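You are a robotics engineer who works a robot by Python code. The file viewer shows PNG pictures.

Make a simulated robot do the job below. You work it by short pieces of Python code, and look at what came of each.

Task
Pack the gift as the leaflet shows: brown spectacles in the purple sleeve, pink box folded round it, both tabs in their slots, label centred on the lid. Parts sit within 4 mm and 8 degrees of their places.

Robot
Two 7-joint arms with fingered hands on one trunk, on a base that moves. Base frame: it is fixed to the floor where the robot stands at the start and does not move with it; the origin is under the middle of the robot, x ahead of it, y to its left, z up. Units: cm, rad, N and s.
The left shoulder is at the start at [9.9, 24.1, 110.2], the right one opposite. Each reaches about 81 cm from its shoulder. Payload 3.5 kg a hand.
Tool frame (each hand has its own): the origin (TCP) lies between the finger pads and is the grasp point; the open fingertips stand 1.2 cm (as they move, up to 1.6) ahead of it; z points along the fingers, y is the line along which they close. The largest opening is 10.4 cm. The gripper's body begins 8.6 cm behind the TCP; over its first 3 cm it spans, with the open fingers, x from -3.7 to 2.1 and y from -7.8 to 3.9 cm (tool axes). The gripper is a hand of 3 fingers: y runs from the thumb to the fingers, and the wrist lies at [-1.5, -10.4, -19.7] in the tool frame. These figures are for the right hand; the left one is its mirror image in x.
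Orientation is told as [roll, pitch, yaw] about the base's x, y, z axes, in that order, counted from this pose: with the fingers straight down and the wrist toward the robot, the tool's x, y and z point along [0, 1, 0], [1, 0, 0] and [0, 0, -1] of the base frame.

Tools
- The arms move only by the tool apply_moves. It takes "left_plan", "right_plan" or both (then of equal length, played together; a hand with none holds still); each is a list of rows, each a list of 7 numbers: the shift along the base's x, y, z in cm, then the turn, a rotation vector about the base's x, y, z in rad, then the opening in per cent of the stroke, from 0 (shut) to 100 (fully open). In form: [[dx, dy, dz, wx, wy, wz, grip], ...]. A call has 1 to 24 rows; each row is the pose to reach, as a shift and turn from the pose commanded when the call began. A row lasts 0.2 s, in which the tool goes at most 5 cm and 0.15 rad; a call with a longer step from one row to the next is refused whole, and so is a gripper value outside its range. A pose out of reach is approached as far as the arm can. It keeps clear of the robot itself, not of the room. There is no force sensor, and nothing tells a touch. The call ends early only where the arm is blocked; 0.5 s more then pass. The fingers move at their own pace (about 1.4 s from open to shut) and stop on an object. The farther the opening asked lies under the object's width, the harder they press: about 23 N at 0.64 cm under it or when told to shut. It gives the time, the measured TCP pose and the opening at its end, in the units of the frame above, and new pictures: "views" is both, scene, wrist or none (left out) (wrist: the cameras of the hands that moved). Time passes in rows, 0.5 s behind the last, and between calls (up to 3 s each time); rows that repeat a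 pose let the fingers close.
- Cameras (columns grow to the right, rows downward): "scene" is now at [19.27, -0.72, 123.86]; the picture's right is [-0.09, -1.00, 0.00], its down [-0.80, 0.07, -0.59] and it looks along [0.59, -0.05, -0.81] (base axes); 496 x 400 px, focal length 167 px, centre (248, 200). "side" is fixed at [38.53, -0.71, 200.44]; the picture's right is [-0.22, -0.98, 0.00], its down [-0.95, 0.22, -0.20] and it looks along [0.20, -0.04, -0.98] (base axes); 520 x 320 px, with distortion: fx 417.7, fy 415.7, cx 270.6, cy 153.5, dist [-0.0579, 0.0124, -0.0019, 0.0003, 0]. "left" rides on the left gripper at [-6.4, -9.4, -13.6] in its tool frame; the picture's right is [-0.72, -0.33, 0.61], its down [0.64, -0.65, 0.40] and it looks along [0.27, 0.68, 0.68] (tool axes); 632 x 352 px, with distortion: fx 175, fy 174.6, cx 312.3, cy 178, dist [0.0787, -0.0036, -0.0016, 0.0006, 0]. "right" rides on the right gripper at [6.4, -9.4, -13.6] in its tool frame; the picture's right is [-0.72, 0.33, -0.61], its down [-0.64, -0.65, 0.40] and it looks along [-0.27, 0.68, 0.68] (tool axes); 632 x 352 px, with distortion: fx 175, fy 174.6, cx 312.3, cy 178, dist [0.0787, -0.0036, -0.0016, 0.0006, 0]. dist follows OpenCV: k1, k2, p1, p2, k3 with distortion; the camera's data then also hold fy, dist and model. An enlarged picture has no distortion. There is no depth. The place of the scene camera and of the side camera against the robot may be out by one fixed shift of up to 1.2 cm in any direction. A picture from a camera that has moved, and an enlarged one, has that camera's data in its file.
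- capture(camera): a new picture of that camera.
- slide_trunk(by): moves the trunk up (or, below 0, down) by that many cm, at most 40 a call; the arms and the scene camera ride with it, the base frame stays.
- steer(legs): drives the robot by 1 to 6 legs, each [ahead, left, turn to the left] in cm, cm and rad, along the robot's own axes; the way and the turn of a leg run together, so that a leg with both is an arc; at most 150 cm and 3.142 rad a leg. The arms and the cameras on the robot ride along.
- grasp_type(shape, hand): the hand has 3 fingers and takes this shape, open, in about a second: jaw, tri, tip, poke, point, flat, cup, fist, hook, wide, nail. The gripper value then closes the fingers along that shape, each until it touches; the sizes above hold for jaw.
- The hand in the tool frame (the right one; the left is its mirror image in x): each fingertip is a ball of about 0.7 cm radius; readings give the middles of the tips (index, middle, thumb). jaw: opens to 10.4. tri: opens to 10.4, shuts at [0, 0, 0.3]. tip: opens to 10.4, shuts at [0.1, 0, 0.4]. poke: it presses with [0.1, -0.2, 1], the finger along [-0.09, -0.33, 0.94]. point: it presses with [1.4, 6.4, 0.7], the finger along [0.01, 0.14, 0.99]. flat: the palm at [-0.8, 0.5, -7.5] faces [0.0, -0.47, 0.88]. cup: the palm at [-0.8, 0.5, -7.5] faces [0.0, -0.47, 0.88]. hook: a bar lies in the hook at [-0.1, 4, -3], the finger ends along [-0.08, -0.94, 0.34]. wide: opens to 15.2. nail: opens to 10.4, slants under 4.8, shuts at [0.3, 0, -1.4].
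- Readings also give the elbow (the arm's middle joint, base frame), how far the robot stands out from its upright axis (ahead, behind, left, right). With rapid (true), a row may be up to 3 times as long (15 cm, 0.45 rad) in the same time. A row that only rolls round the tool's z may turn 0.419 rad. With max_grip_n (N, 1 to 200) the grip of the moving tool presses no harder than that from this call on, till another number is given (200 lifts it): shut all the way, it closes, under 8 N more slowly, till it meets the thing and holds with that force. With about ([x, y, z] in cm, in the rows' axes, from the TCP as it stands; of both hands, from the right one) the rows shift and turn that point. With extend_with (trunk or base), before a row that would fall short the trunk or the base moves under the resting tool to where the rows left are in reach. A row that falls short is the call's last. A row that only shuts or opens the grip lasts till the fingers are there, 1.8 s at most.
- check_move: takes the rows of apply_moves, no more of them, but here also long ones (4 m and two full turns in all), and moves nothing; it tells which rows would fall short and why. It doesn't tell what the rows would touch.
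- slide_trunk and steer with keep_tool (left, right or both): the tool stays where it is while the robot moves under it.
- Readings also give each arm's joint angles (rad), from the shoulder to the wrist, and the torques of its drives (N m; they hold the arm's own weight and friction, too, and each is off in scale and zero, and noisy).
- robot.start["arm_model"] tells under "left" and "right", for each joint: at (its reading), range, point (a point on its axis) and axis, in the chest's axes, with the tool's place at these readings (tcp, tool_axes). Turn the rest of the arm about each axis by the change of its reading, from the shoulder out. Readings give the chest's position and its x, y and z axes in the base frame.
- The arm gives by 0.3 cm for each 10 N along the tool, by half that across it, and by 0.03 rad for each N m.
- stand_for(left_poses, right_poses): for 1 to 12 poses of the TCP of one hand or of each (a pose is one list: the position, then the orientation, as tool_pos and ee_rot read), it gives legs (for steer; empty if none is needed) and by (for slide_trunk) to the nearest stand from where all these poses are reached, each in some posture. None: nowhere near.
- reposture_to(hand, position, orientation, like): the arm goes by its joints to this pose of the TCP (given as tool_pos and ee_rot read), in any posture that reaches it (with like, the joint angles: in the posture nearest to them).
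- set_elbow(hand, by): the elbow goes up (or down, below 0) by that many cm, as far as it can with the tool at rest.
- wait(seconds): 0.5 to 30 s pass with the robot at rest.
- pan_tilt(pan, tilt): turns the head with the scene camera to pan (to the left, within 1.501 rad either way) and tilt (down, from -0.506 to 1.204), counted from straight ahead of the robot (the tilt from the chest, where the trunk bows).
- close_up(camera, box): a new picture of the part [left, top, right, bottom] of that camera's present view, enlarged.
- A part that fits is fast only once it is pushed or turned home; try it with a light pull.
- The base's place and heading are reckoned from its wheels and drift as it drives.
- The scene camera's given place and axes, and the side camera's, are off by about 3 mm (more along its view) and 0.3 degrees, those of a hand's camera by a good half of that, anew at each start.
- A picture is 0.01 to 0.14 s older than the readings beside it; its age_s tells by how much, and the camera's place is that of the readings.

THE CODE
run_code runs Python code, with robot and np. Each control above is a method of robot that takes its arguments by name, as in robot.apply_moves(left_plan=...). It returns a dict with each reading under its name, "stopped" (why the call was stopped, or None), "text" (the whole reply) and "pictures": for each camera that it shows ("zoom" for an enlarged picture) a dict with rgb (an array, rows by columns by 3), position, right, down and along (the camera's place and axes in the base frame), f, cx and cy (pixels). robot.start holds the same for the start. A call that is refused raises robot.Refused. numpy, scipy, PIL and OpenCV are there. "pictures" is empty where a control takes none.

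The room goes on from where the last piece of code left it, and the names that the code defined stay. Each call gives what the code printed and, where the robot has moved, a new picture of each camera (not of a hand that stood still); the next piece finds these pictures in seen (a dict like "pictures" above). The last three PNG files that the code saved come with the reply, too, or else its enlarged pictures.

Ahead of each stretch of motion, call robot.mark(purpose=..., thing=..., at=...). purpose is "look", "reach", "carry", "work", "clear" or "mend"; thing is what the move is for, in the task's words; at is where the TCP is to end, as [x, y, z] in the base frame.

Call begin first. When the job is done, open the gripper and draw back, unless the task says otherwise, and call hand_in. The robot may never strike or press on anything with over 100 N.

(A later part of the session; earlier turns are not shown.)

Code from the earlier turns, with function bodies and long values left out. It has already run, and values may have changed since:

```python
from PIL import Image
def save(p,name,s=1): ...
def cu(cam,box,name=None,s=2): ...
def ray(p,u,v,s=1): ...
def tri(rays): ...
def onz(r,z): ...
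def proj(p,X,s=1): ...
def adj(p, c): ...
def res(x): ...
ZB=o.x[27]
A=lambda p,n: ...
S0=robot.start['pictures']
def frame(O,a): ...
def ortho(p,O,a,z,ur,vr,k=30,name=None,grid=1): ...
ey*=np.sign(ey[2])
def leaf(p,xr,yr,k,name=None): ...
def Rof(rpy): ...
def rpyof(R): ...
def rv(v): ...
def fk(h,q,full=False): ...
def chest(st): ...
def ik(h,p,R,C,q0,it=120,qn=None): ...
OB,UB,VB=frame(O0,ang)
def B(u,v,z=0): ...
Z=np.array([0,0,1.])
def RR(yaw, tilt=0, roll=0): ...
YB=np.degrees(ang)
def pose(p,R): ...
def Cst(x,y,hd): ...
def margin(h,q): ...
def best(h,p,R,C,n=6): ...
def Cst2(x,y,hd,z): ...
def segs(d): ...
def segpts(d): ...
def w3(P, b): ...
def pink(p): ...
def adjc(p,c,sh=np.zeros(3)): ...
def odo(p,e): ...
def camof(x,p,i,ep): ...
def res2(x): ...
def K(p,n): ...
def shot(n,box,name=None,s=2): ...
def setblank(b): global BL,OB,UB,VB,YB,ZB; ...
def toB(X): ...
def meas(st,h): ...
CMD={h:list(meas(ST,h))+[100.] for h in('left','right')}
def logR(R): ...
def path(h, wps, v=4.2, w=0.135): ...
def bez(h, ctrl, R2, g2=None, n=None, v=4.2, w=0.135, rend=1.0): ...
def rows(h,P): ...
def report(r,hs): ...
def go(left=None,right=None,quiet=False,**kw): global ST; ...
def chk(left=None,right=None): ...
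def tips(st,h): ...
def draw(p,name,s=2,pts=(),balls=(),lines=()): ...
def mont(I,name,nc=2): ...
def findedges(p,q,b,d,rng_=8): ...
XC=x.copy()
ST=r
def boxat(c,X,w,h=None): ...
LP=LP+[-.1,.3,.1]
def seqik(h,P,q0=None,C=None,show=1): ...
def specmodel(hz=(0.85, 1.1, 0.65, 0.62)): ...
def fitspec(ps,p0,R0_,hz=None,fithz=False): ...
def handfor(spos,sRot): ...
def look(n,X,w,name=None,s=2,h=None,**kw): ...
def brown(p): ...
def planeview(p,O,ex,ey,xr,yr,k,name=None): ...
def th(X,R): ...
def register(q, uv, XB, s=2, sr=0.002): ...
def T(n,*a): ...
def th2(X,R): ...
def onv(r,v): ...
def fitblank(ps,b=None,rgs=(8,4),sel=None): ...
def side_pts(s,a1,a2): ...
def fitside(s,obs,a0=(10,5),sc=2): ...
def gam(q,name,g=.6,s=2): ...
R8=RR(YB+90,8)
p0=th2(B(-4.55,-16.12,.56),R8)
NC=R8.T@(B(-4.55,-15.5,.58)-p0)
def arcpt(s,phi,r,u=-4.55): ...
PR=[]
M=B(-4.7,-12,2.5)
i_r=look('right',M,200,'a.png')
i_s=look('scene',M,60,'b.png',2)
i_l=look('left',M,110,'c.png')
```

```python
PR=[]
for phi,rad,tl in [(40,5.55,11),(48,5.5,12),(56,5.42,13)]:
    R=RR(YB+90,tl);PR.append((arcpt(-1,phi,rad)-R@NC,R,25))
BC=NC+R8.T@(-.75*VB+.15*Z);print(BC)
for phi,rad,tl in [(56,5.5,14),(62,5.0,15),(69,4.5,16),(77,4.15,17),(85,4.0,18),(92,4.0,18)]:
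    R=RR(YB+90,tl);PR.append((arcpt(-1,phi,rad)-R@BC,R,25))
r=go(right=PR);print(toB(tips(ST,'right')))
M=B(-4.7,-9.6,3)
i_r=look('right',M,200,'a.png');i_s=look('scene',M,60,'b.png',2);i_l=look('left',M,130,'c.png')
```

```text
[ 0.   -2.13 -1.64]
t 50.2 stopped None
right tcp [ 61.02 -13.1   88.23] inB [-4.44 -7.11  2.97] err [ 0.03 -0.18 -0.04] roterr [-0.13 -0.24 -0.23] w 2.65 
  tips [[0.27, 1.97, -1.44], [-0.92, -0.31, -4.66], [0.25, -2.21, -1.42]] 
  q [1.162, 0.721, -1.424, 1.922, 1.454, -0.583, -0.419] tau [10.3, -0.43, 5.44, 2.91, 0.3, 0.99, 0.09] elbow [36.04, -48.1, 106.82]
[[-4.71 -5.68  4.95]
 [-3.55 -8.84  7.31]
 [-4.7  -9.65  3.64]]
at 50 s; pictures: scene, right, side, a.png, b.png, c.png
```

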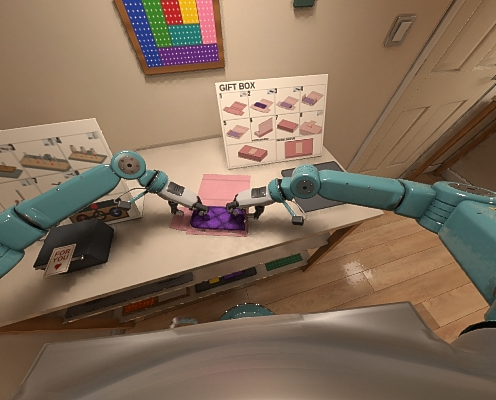

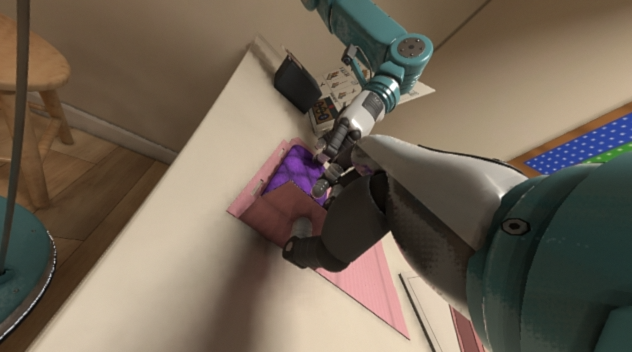

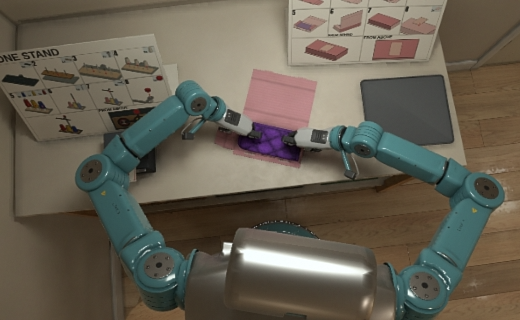

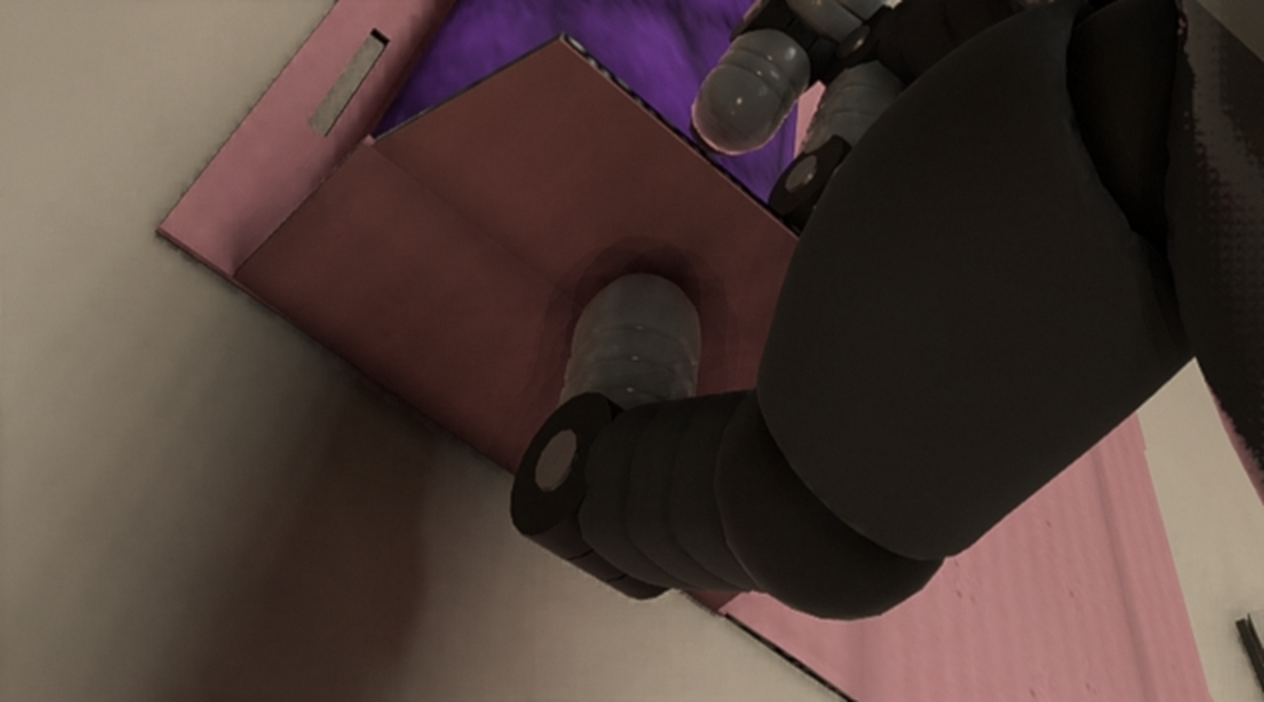

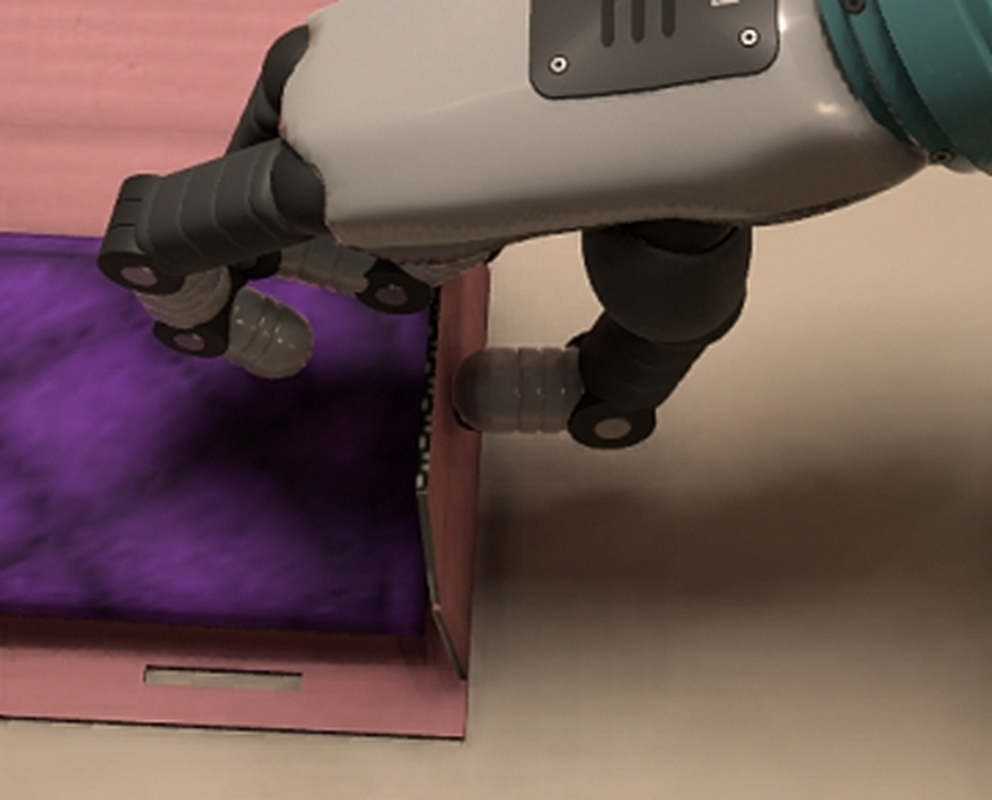

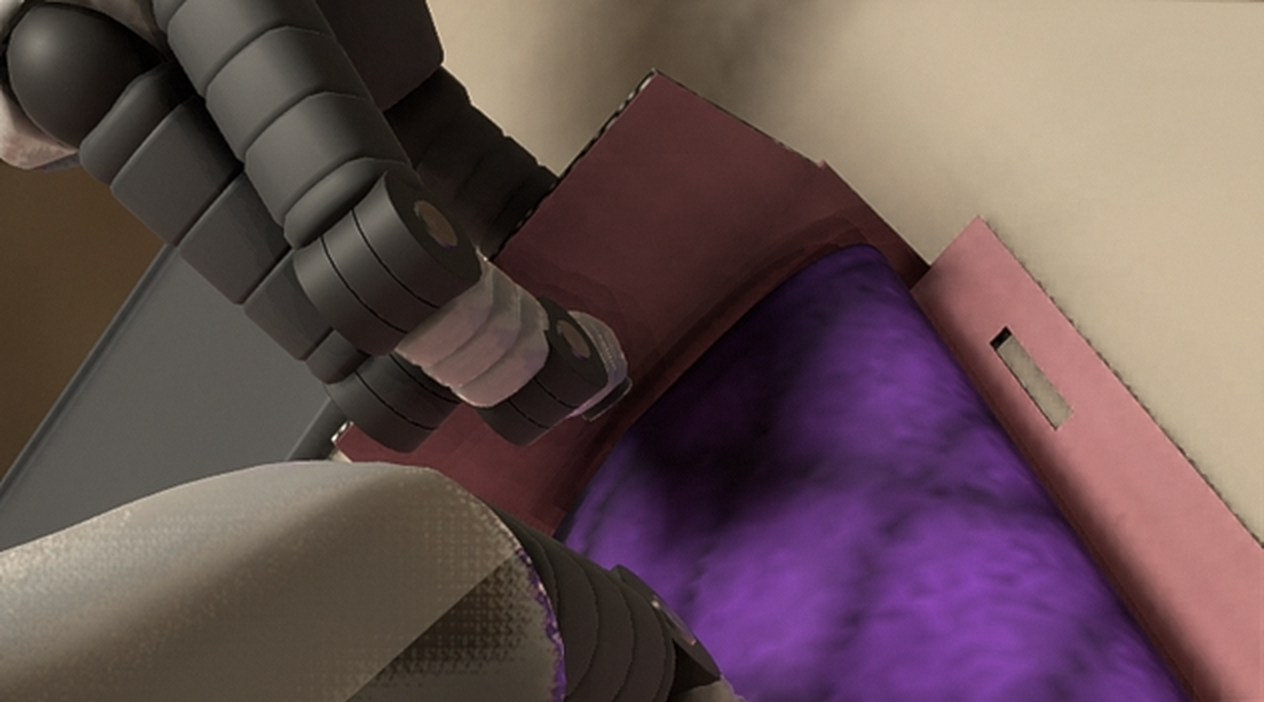

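```python
d_=look('side',B(2,0,0),150);s_=look('scene',B(0,0,0),125)
sel=lambda P:(P[:,1]>-12)
b1=fitblank([d_,s_],sel=sel);setblank(b1)
fitside(-1,[(i_l,{'en':(657,72),'wn':(823,161),'bn':(978,215)}),(i_s,{'en':(418,488),'wn':(434,606),'bn':(465,737)}),(i_r,{'en':(562,33),'wn':(367,138),'bn':(161,228)})],a0=(100,3))
mont([ortho(q,OB,BL[2],z,(-12,4),(-17,17),26) for q,z in((d_,ZB),(s_,ZB),(d_,ZB+1.15),(s_,ZB+1.15))],'b.png')
```

```text
blank [66, 71] 1.4 shift [0.09 0.45 0.  ] yaw -25.015652298029817
angles [102.07  -6.19] shift [-0.06 -0.22] cost 7.1 edge [-8.53 -8.7   5.85]
at 50 s; pictures: b.png
```

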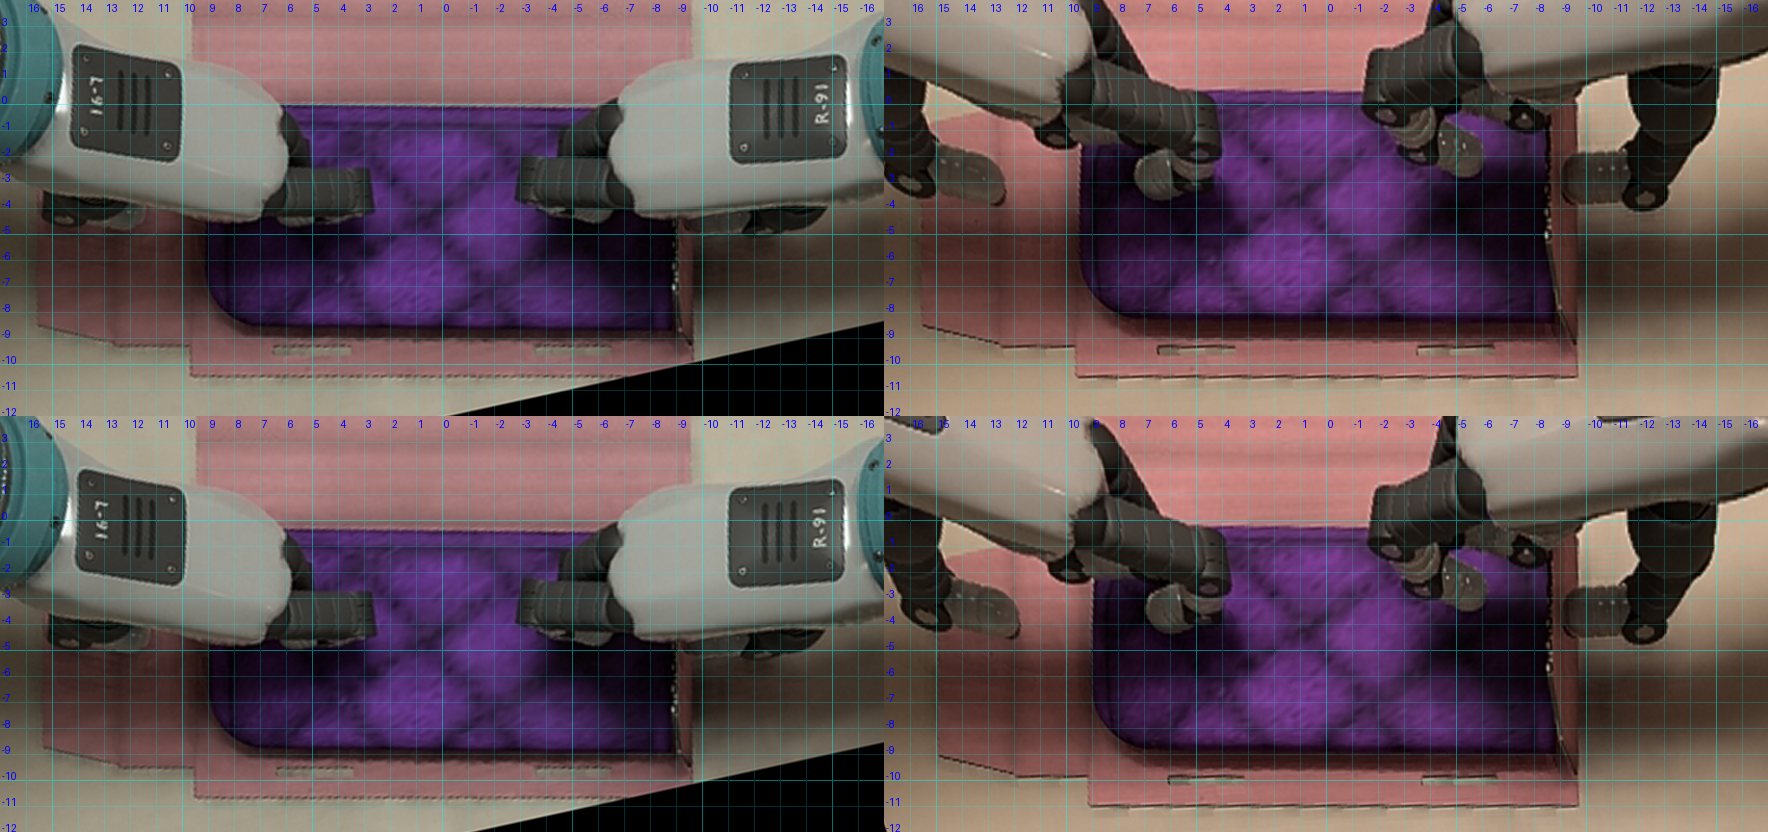

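```python
a_=shot('scene',[0,105,170,290],'a.png',2.2);b_=shot('side',[0,20,200,200],'b.png',2.4)
c0=K(S0['side'],'side');print(onz(ray(c0,182,124),ZB-.2))
s0=odo(camof(XC,S0['scene'],1,2),XC[27:30]*0) if False else camof(XC,S0['scene'],1,1)
for n,a,b in [('TR',(155,35),(175,44)),('BR',(181,124),(187,146))]:print(n,tri([ray(c0,*a),ray(s0,*b)]))
```

```text
[74.88 17.44 85.06]
TR (array([ 89.08,  15.7 , 111.7 ]), [np.float64(0.05284799634785295), np.float64(0.05284799634784728)])
BR (array([74.86, 17.83, 85.22]), [np.float64(0.1320420131678564), np.float64(0.13204201316786018)])
at 50 s; pictures: a.png, b.png
```

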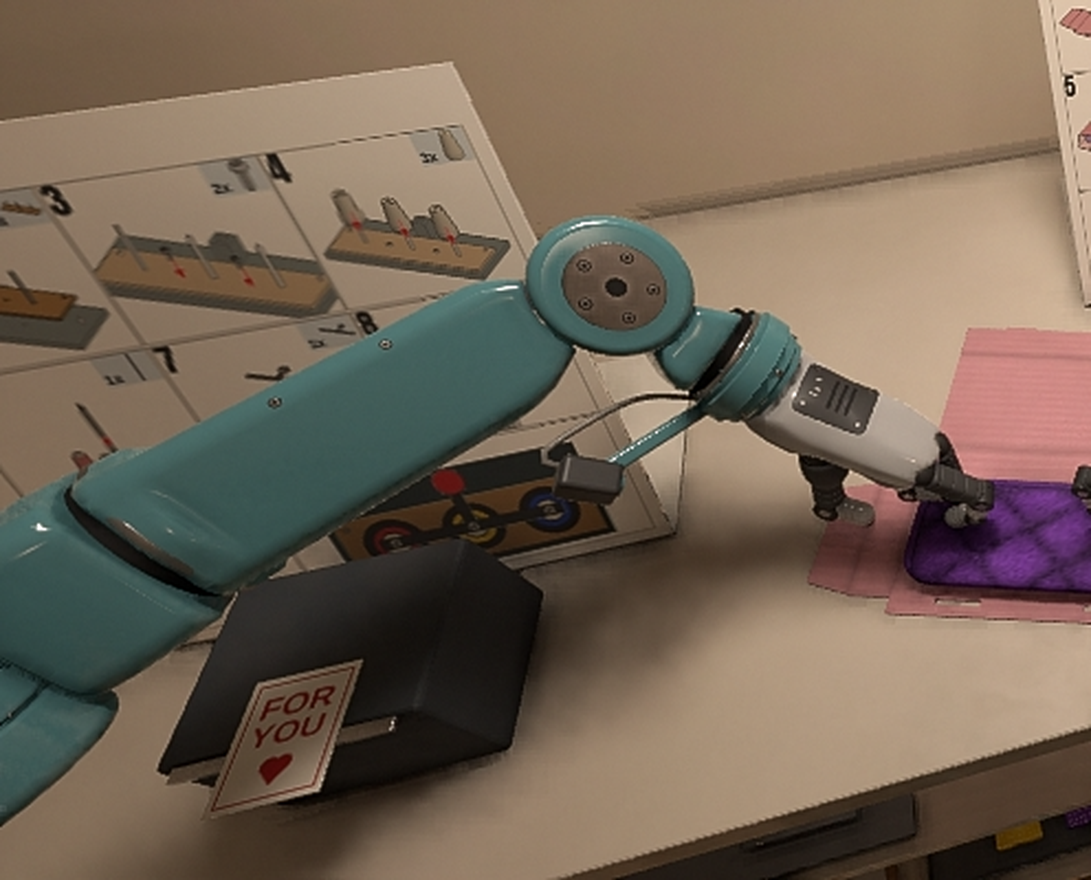

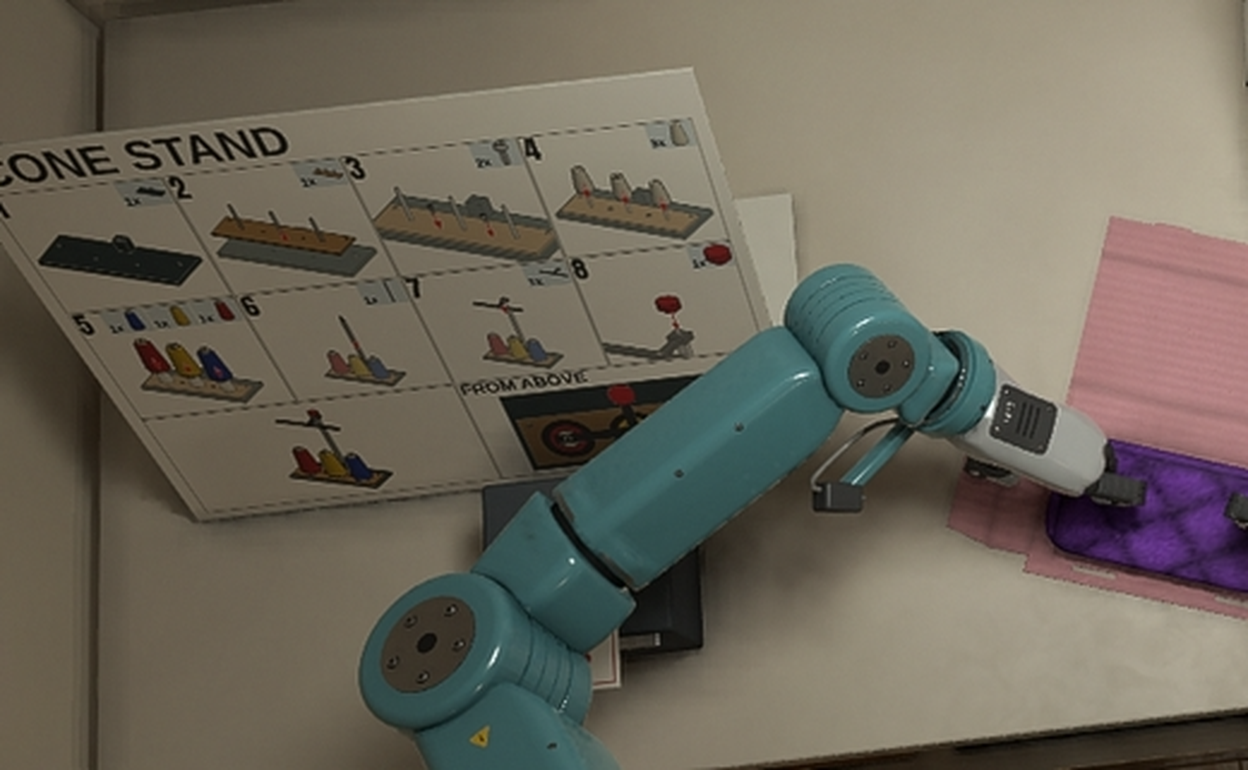

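```python
def clear(h,q,C=None):
    C=C or chest(ST);x,Rt,P,Ax=fk(h,q,True);P=P@C[1].T+C[0];x=C[1]@x+C[0];Rt=C[1]@Rt;sx=1 if h=='right' else -1
    S=[(P[3],6.3,'elbow')]+[(P[3]+(P[5]-P[3])*t,4.8,'fore') for t in(.25,.5,.75)]+[(P[5],5.2,'wrist'),(P[6],3.8,'flange'),(x+Rt@[sx*6.9,-10,-14.2],2.5,'cam'),(x+Rt@[0,-3,-11],3.3,'palm'),(x+Rt@[0,1,-8.5],2.8,'palm')]
    def rect(o,a,b):
        la,lb=np.linalg.norm(a),np.linalg.norm(b);a=a/la;b=b/lb
        return lambda X:np.linalg.norm(X-o-a*np.clip((X-o)@a,0,la)-b*np.clip((X-o)@b,0,lb))
    Rd=rv(Z*np.radians(-6.6));cd=np.array([68.2,32.5,88.9])
    Ob={'leaf2':rect(np.array([74.86,17.83,85.2]),np.array([5.3,42,0]),np.array([14.2,-2.1,26.5])),'leaf1':rect(LP[0],LP[1]-LP[0],ey*30.3),
        'disp':lambda X:np.linalg.norm(np.maximum(abs(Rd.T@(X-cd+[1.5,0,0]))-[7.3,6,3.8],0)),'table':lambda X:np.hypot(max(X[2]-85.05,0),max(0,51.6+.11*X[1]-X[0]))}
    return {k:min((round(float(f(c)-r),1),n) for c,r,n in S) for k,f in Ob.items()}
robot.mark(purpose='reach',thing='pink box, holding it down',at=list(B(-4.7,-5.8,3)))
p=CMD['right'][0]
R10=RR(YB+90,11)
r=go(right=path('right',[(p-.7*VB+[0,0,.4],None,40),(p-.5*VB+[0,0,1.0],R10,80,3),(None,None,None,1)]));print(toB(tips(ST,'right')))
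M=B(-4.7,-8,3)
i_r=look('right',M,260,'a.png');i_s=look('scene',M,70,'b.png',2);i_l=look('left',M,130,'c.png')
```

```text
t 51.7 stopped None
right tcp [ 60.7  -13.46  89.28] inB [-4.75 -7.97  4.02] err [-0.08 -0.09  0.01] roterr [ 0.06 -0.28 -0.23] w 8.29 
  tips [[0.05, 4.8, 0.36], [-0.92, -0.31, -4.66], [-0.05, -5.16, 0.28]] 
  q [1.246, 0.689, -1.44, 1.943, 1.389, -0.723, -0.286] tau [10.3, 0.2, 5.48, 1.88, 0.31, 0.88, 0.01] elbow [37.6, -47.62, 108.64]
[[ -4.78  -3.19   4.6 ]
 [ -3.85  -9.18   8.54]
 [ -4.71 -12.98   2.75]]
at 52 s; pictures: scene, right, side, a.png, b.png, c.png
```

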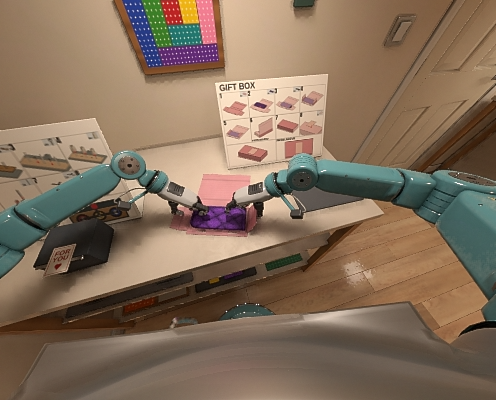

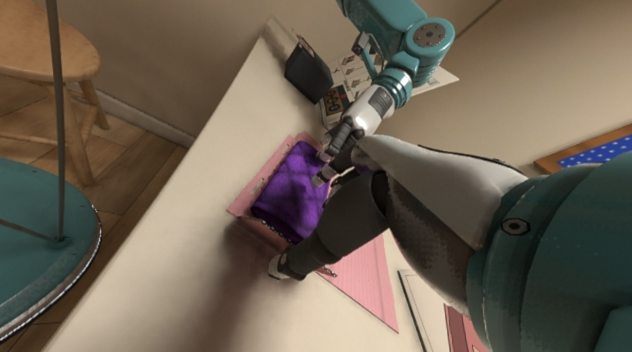

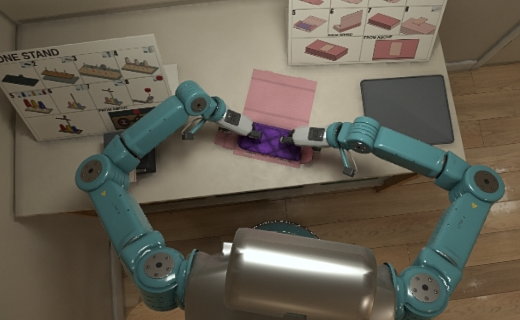

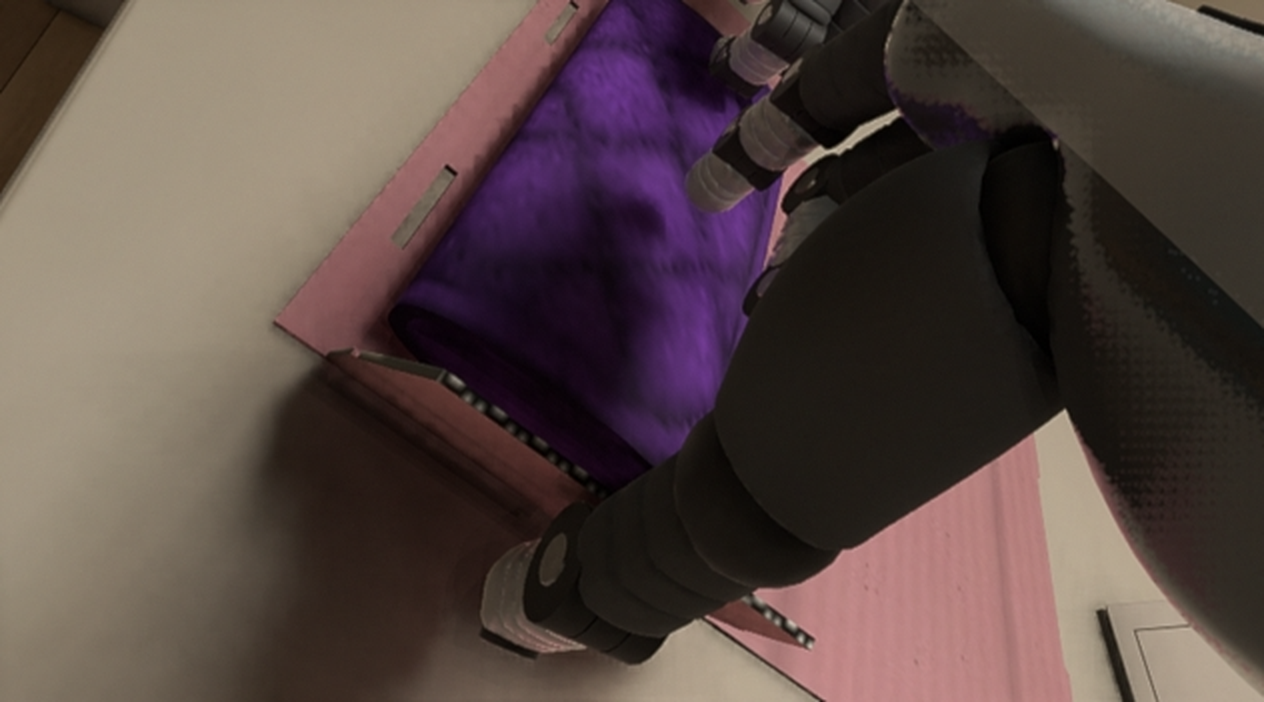

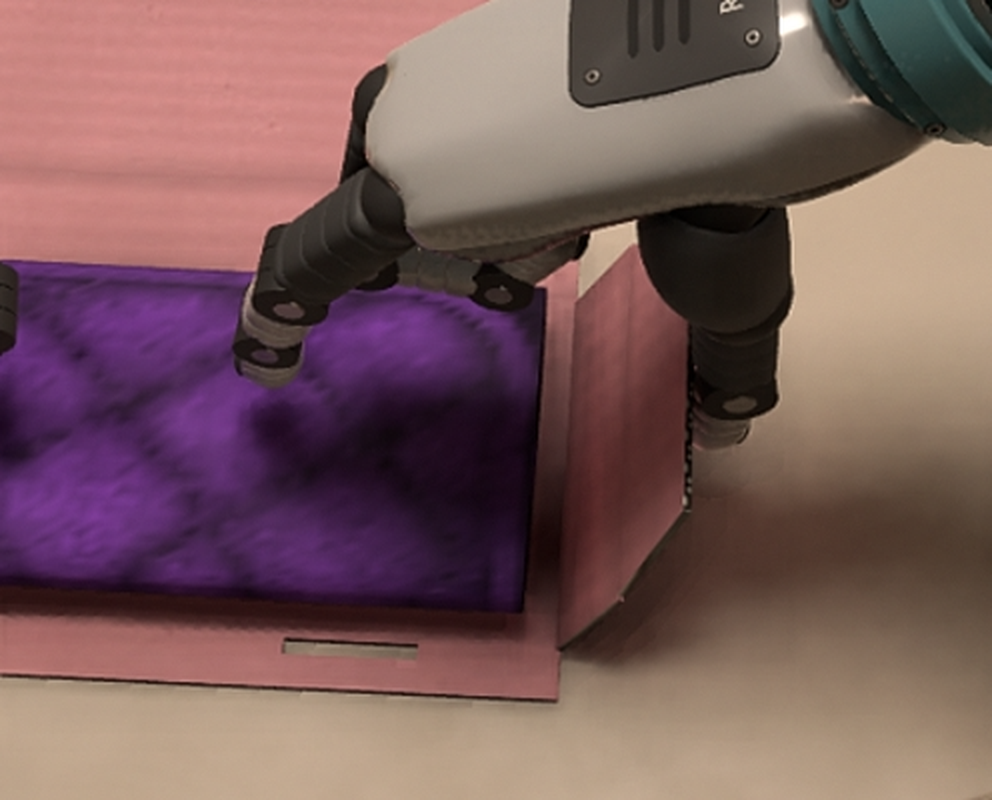

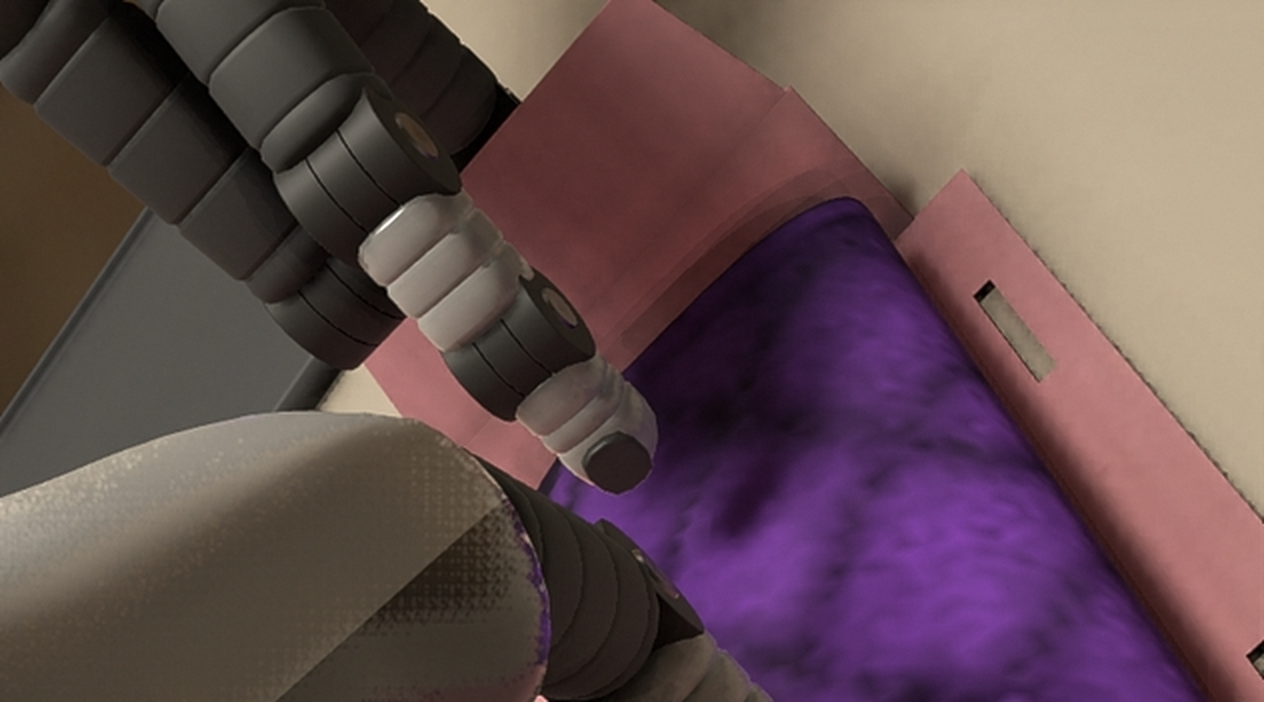

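```python
fitside(-1,[(i_l,{'wn':(790,86),'bn':(963,168)}),(i_s,{'en':(683,510),'ef':(637,243),'wn':(619,597),'bn':(558,698)}),(i_r,{'en':(447,371),'ef':(817,639),'wn':(358,348),'bn':(277,317)})],a0=(70,3))
ss=i_s;T('thumbIP',(i_r,552,560),(i_s,739,403))
RLf=RR(YB-90+15,7)
for X in [B(-5.2,16.9,.55),B(-5.2,15,3),B(-5.2,10,4)]:
    q=ik('left',th2(X,RLf),RLf,chest(ST),ST['left_joint angles'])[0];print(q,clear('left',q))
print(clear('left',ST['left_joint angles']))
```

```text
angles [63.13  4.03] shift [ 0.02 -0.01] cost 199.3 edge [ -8.53 -12.11   5.38]
thumbIP [ -5.43 -13.37   4.43] [0.06 0.06]
[ 0.92  0.98 -1.04  1.69  1.8  -1.01 -1.06] {'leaf2': (4.0, 'flange'), 'leaf1': (26.4, 'palm'), 'disp': (5.8, 'cam'), 'table': (5.3, 'palm')}
[ 0.96  0.97 -1.04  1.77  1.76 -1.02 -0.95] {'leaf2': (5.7, 'wrist'), 'leaf1': (26.2, 'palm'), 'disp': (8.7, 'cam'), 'table': (7.8, 'palm')}
[ 1.    0.89 -1.08  1.84  1.65 -0.99 -0.76] {'leaf2': (8.4, 'wrist'), 'leaf1': (24.7, 'palm'), 'disp': (8.2, 'elbow'), 'table': (8.8, 'palm')}
{'leaf2': (7.5, 'wrist'), 'leaf1': (24.1, 'palm'), 'disp': (8.0, 'elbow'), 'table': (7.7, 'palm')}
at 52 s; pictures: none, as the robot has not moved
```

```python
IX=np.array([0.05,4.8,.36]);R9=RR(YB+90,9.5)
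ph=B(-4.65,-.95,2.72)-R9@IX;print(toB(ph),toB(ph+R9@np.array([-.05,-5.16,.28])))
PR=path('right',[(ph+[0,0,.7]-.3*VB,R9,80,2),(ph,None,None,2)])
pl0=CMD['left'][0];THL=np.array([0,-2.02,-1.45])
pf=th2(B(-5.3,17.0,.62),RLf)
PL=[tuple(CMD['left'])]*5+bez('left',[pl0+[0,0,2.5],pf+[0,0,4.0],pf+[0,0,.8]],RLf,25,n=5)+[(pf,RLf,25)]
robot.mark(purpose='reach',thing='pink box, left side flap',at=list(pf))
r=go(left=PL,right=PR);print(toB(tips(ST,'right')),toB(tips(ST,'left')))
M=B(-4.7,15,.5)
i_l=look('left',M,130,'a.png');i_s=look('scene',B(-4.7,3,1),110,'b.png',2.4);i_r=look('right',B(-4.7,0,1),260,'c.png')
```

```text
[-4.6  -5.74  2.28] [ -4.55 -10.79   1.16]
t 54.4 stopped None
left tcp [70.23  7.47 84.68] inB [-4.96 15.03 -0.58] err [-0.15  0.22 -0.01] roterr [ 0.05  0.22 -0.22] w 2.57 
  tips [[-0.2, 1.96, -1.3], [0.9, -0.39, -4.66], [-0.27, -2.09, -1.49]] 
  q [0.934, 0.995, -1.059, 1.707, 1.815, -0.998, -1.061] tau [7.9, 5.03, 7.66, 2.51, 0.65, 0.12, -0.05] elbow [55.33, 39.74, 107.14]
right tcp [ 61.76 -11.45  87.57] inB [-4.63 -5.7   2.31] err [-0.01  0.06  0.03] roterr [ 0.39 -0.55 -0.13] w 8.18 
  tips [[-0.03, 4.83, 0.45], [-0.92, -0.31, -4.66], [-0.07, -5.02, 0.28]] 
  q [1.236, 0.606, -1.457, 1.878, 1.332, -0.728, -0.25] tau [10.08, -0.19, 4.24, 1.47, 0.07, 0.32, -0.02] elbow [39.28, -45.92, 107.53]
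[[ -4.6   -0.86   2.71]
 [ -3.74  -6.82   6.85]
 [ -4.57 -10.59   1.16]] [[-4.69 13.25  0.95]
 [-4.32 16.18  3.99]
 [-5.79 17.14  0.65]]
at 54 s; pictures: scene, right, left, side, a.png, b.png, c.png
```

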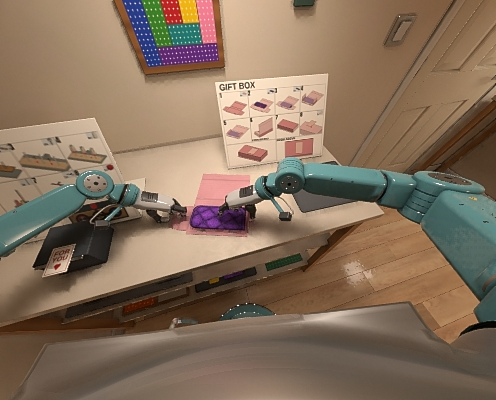

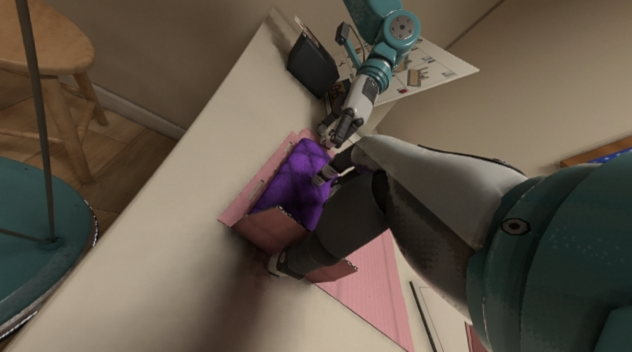

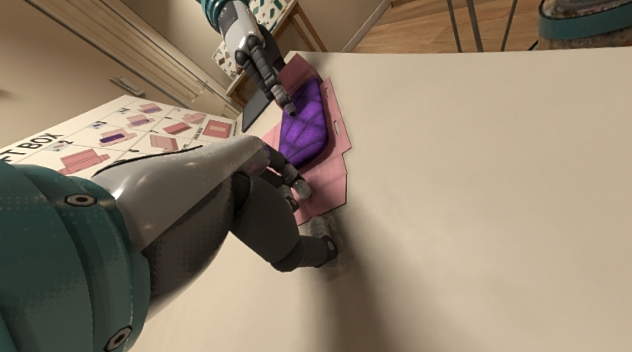

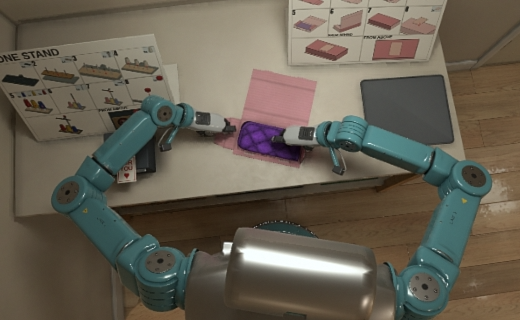

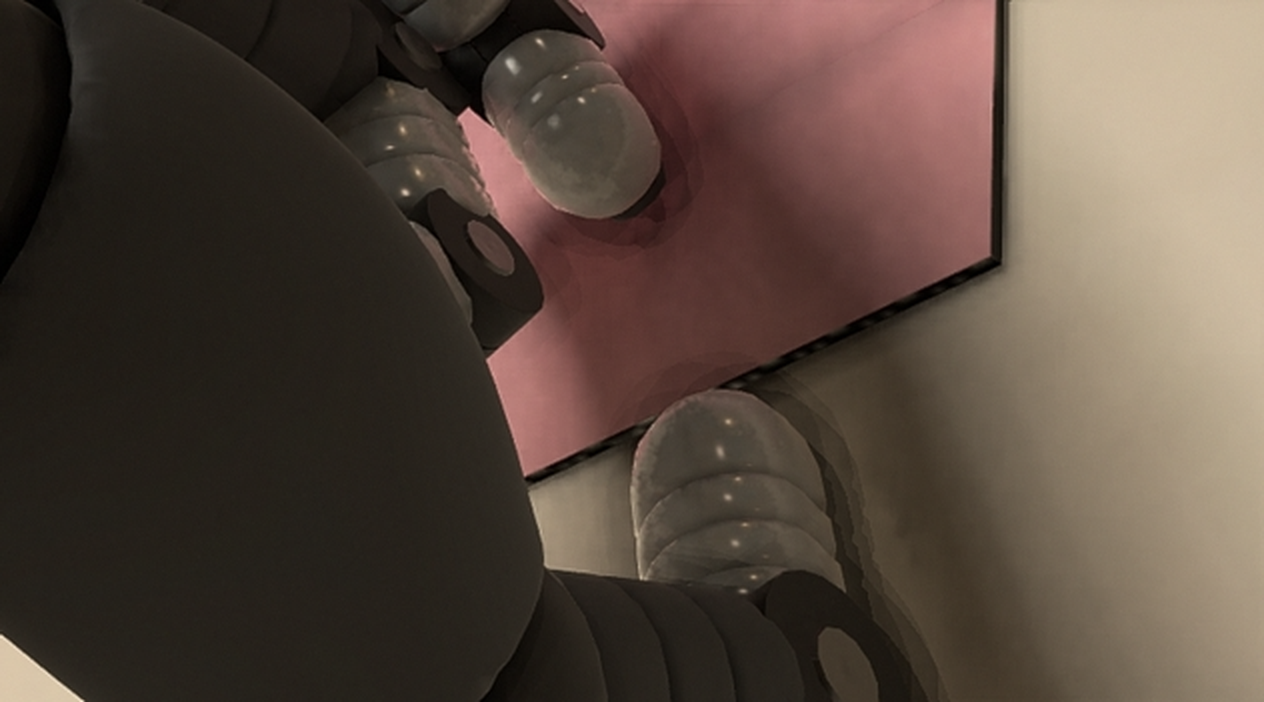

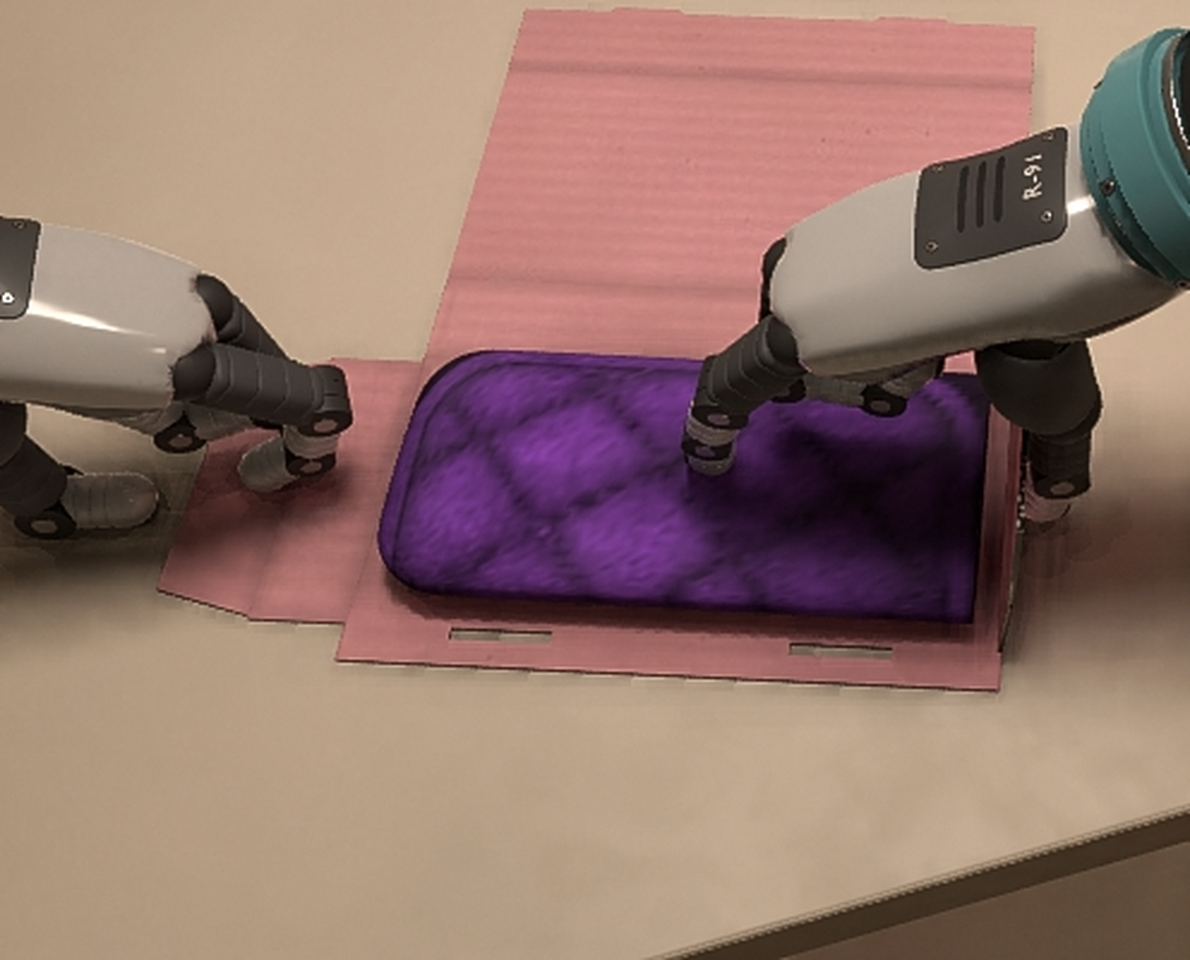

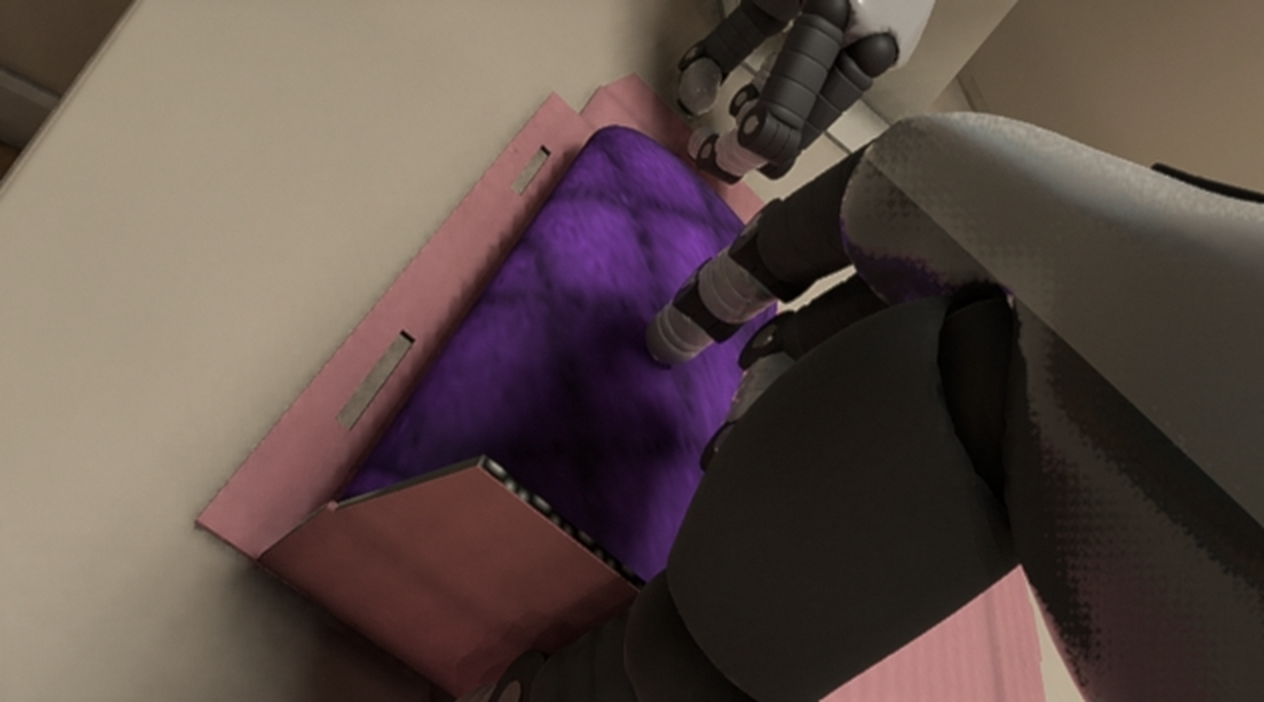

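```python
d_=look('side',B(2,0,0),150);s_=look('scene',B(0,0,0),125);b1=fitblank([d_,s_],sel=sel);setblank(b1)
p=CMD['left'][0];pz=p+[0,0,-.24]
robot.mark(purpose='work',thing='pink box, left side wall',at=list(B(-5,7,3)))
PR=path('right',[(CMD['right'][0]+[0,0,-.27],None,None)])
PL=path('left',[(pz-.3*VB,None,None),(pz-1.3*VB,None,None,3)])
r=go(left=PL,right=PR);print(toB(tips(ST,'left')))
a_l=look('left',M,130,'a.png')
p=CMD['left'][0]
PL=path('left',[(p+[0,0,.3],None,None),(p+[0,0,.65]-.05*VB,None,None),(p+[0,0,1.1]-.14*VB,None,None),(p+[0,0,1.6]-.3*VB,None,None)])
r=go(left=PL);print(toB(tips(ST,'left')))
M=B(-4.7,14,1)
i_l=look('left',M,170,'b.png');i_s=look('scene',M,60,'c.png',2)
```

```text
blank [67, 77] 0.7 shift [0.01 0.08 0.  ] yaw -24.968364997300036
t 55.9 stopped None
left tcp [69.88  6.51 84.51] inB [-4.87 13.94 -0.75] err [0.05 0.44 0.06] roterr [0.09 0.1  0.31] w 2.6 
  tips [[-0.2, 1.96, -1.3], [0.9, -0.39, -4.66], [-0.23, -2.13, -1.33]] 
  q [0.935, 0.977, -1.066, 1.724, 1.782, -0.981, -1.019] tau [6.44, 1.83, 6.26, 4.59, 1.78, 0.54, 0.07] elbow [55.72, 39.59, 106.78]
right tcp [ 61.8  -11.41  87.58] inB [-4.63 -5.72  2.32] err [0.03 0.1  0.31] roterr [ 0.8  -0.75 -0.07] w 8.38 
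  tips [[0.02, 4.85, 0.38], [-0.92, -0.31, -4.66], [-0.07, -5.02, 0.28]] 
  q [1.232, 0.607, -1.456, 1.878, 1.335, -0.719, -0.258] tau [9.22, -0.78, 2.77, 1.02, 0.07, 0.0, -0.01] elbow [39.3, -45.82, 107.4]
[[-4.59 12.16  0.78]
 [-4.24 15.09  3.83]
 [-5.69 16.07  0.31]]
t 57.2 stopped None
left tcp [69.74  6.15 86.08] inB [-4.84 13.55  0.82] err [0.04 0.35 0.03] roterr [0.19 0.02 0.03] w 2.61 
  tips [[-0.2, 1.96, -1.3], [0.9, -0.39, -4.66], [-0.24, -2.24, -1.53]] 
  q [0.956, 0.986, -1.058, 1.756, 1.777, -0.998, -0.979] tau [7.18, 1.02, 6.16, 4.87, 1.77, 0.61, 0.08] elbow [55.47, 39.67, 107.39]
[[-4.57 11.77  2.34]
 [-4.21 14.69  5.4 ]
 [-5.7  15.81  2.07]]
at 57 s; pictures: scene, left, side, a.png, b.png, c.png
```

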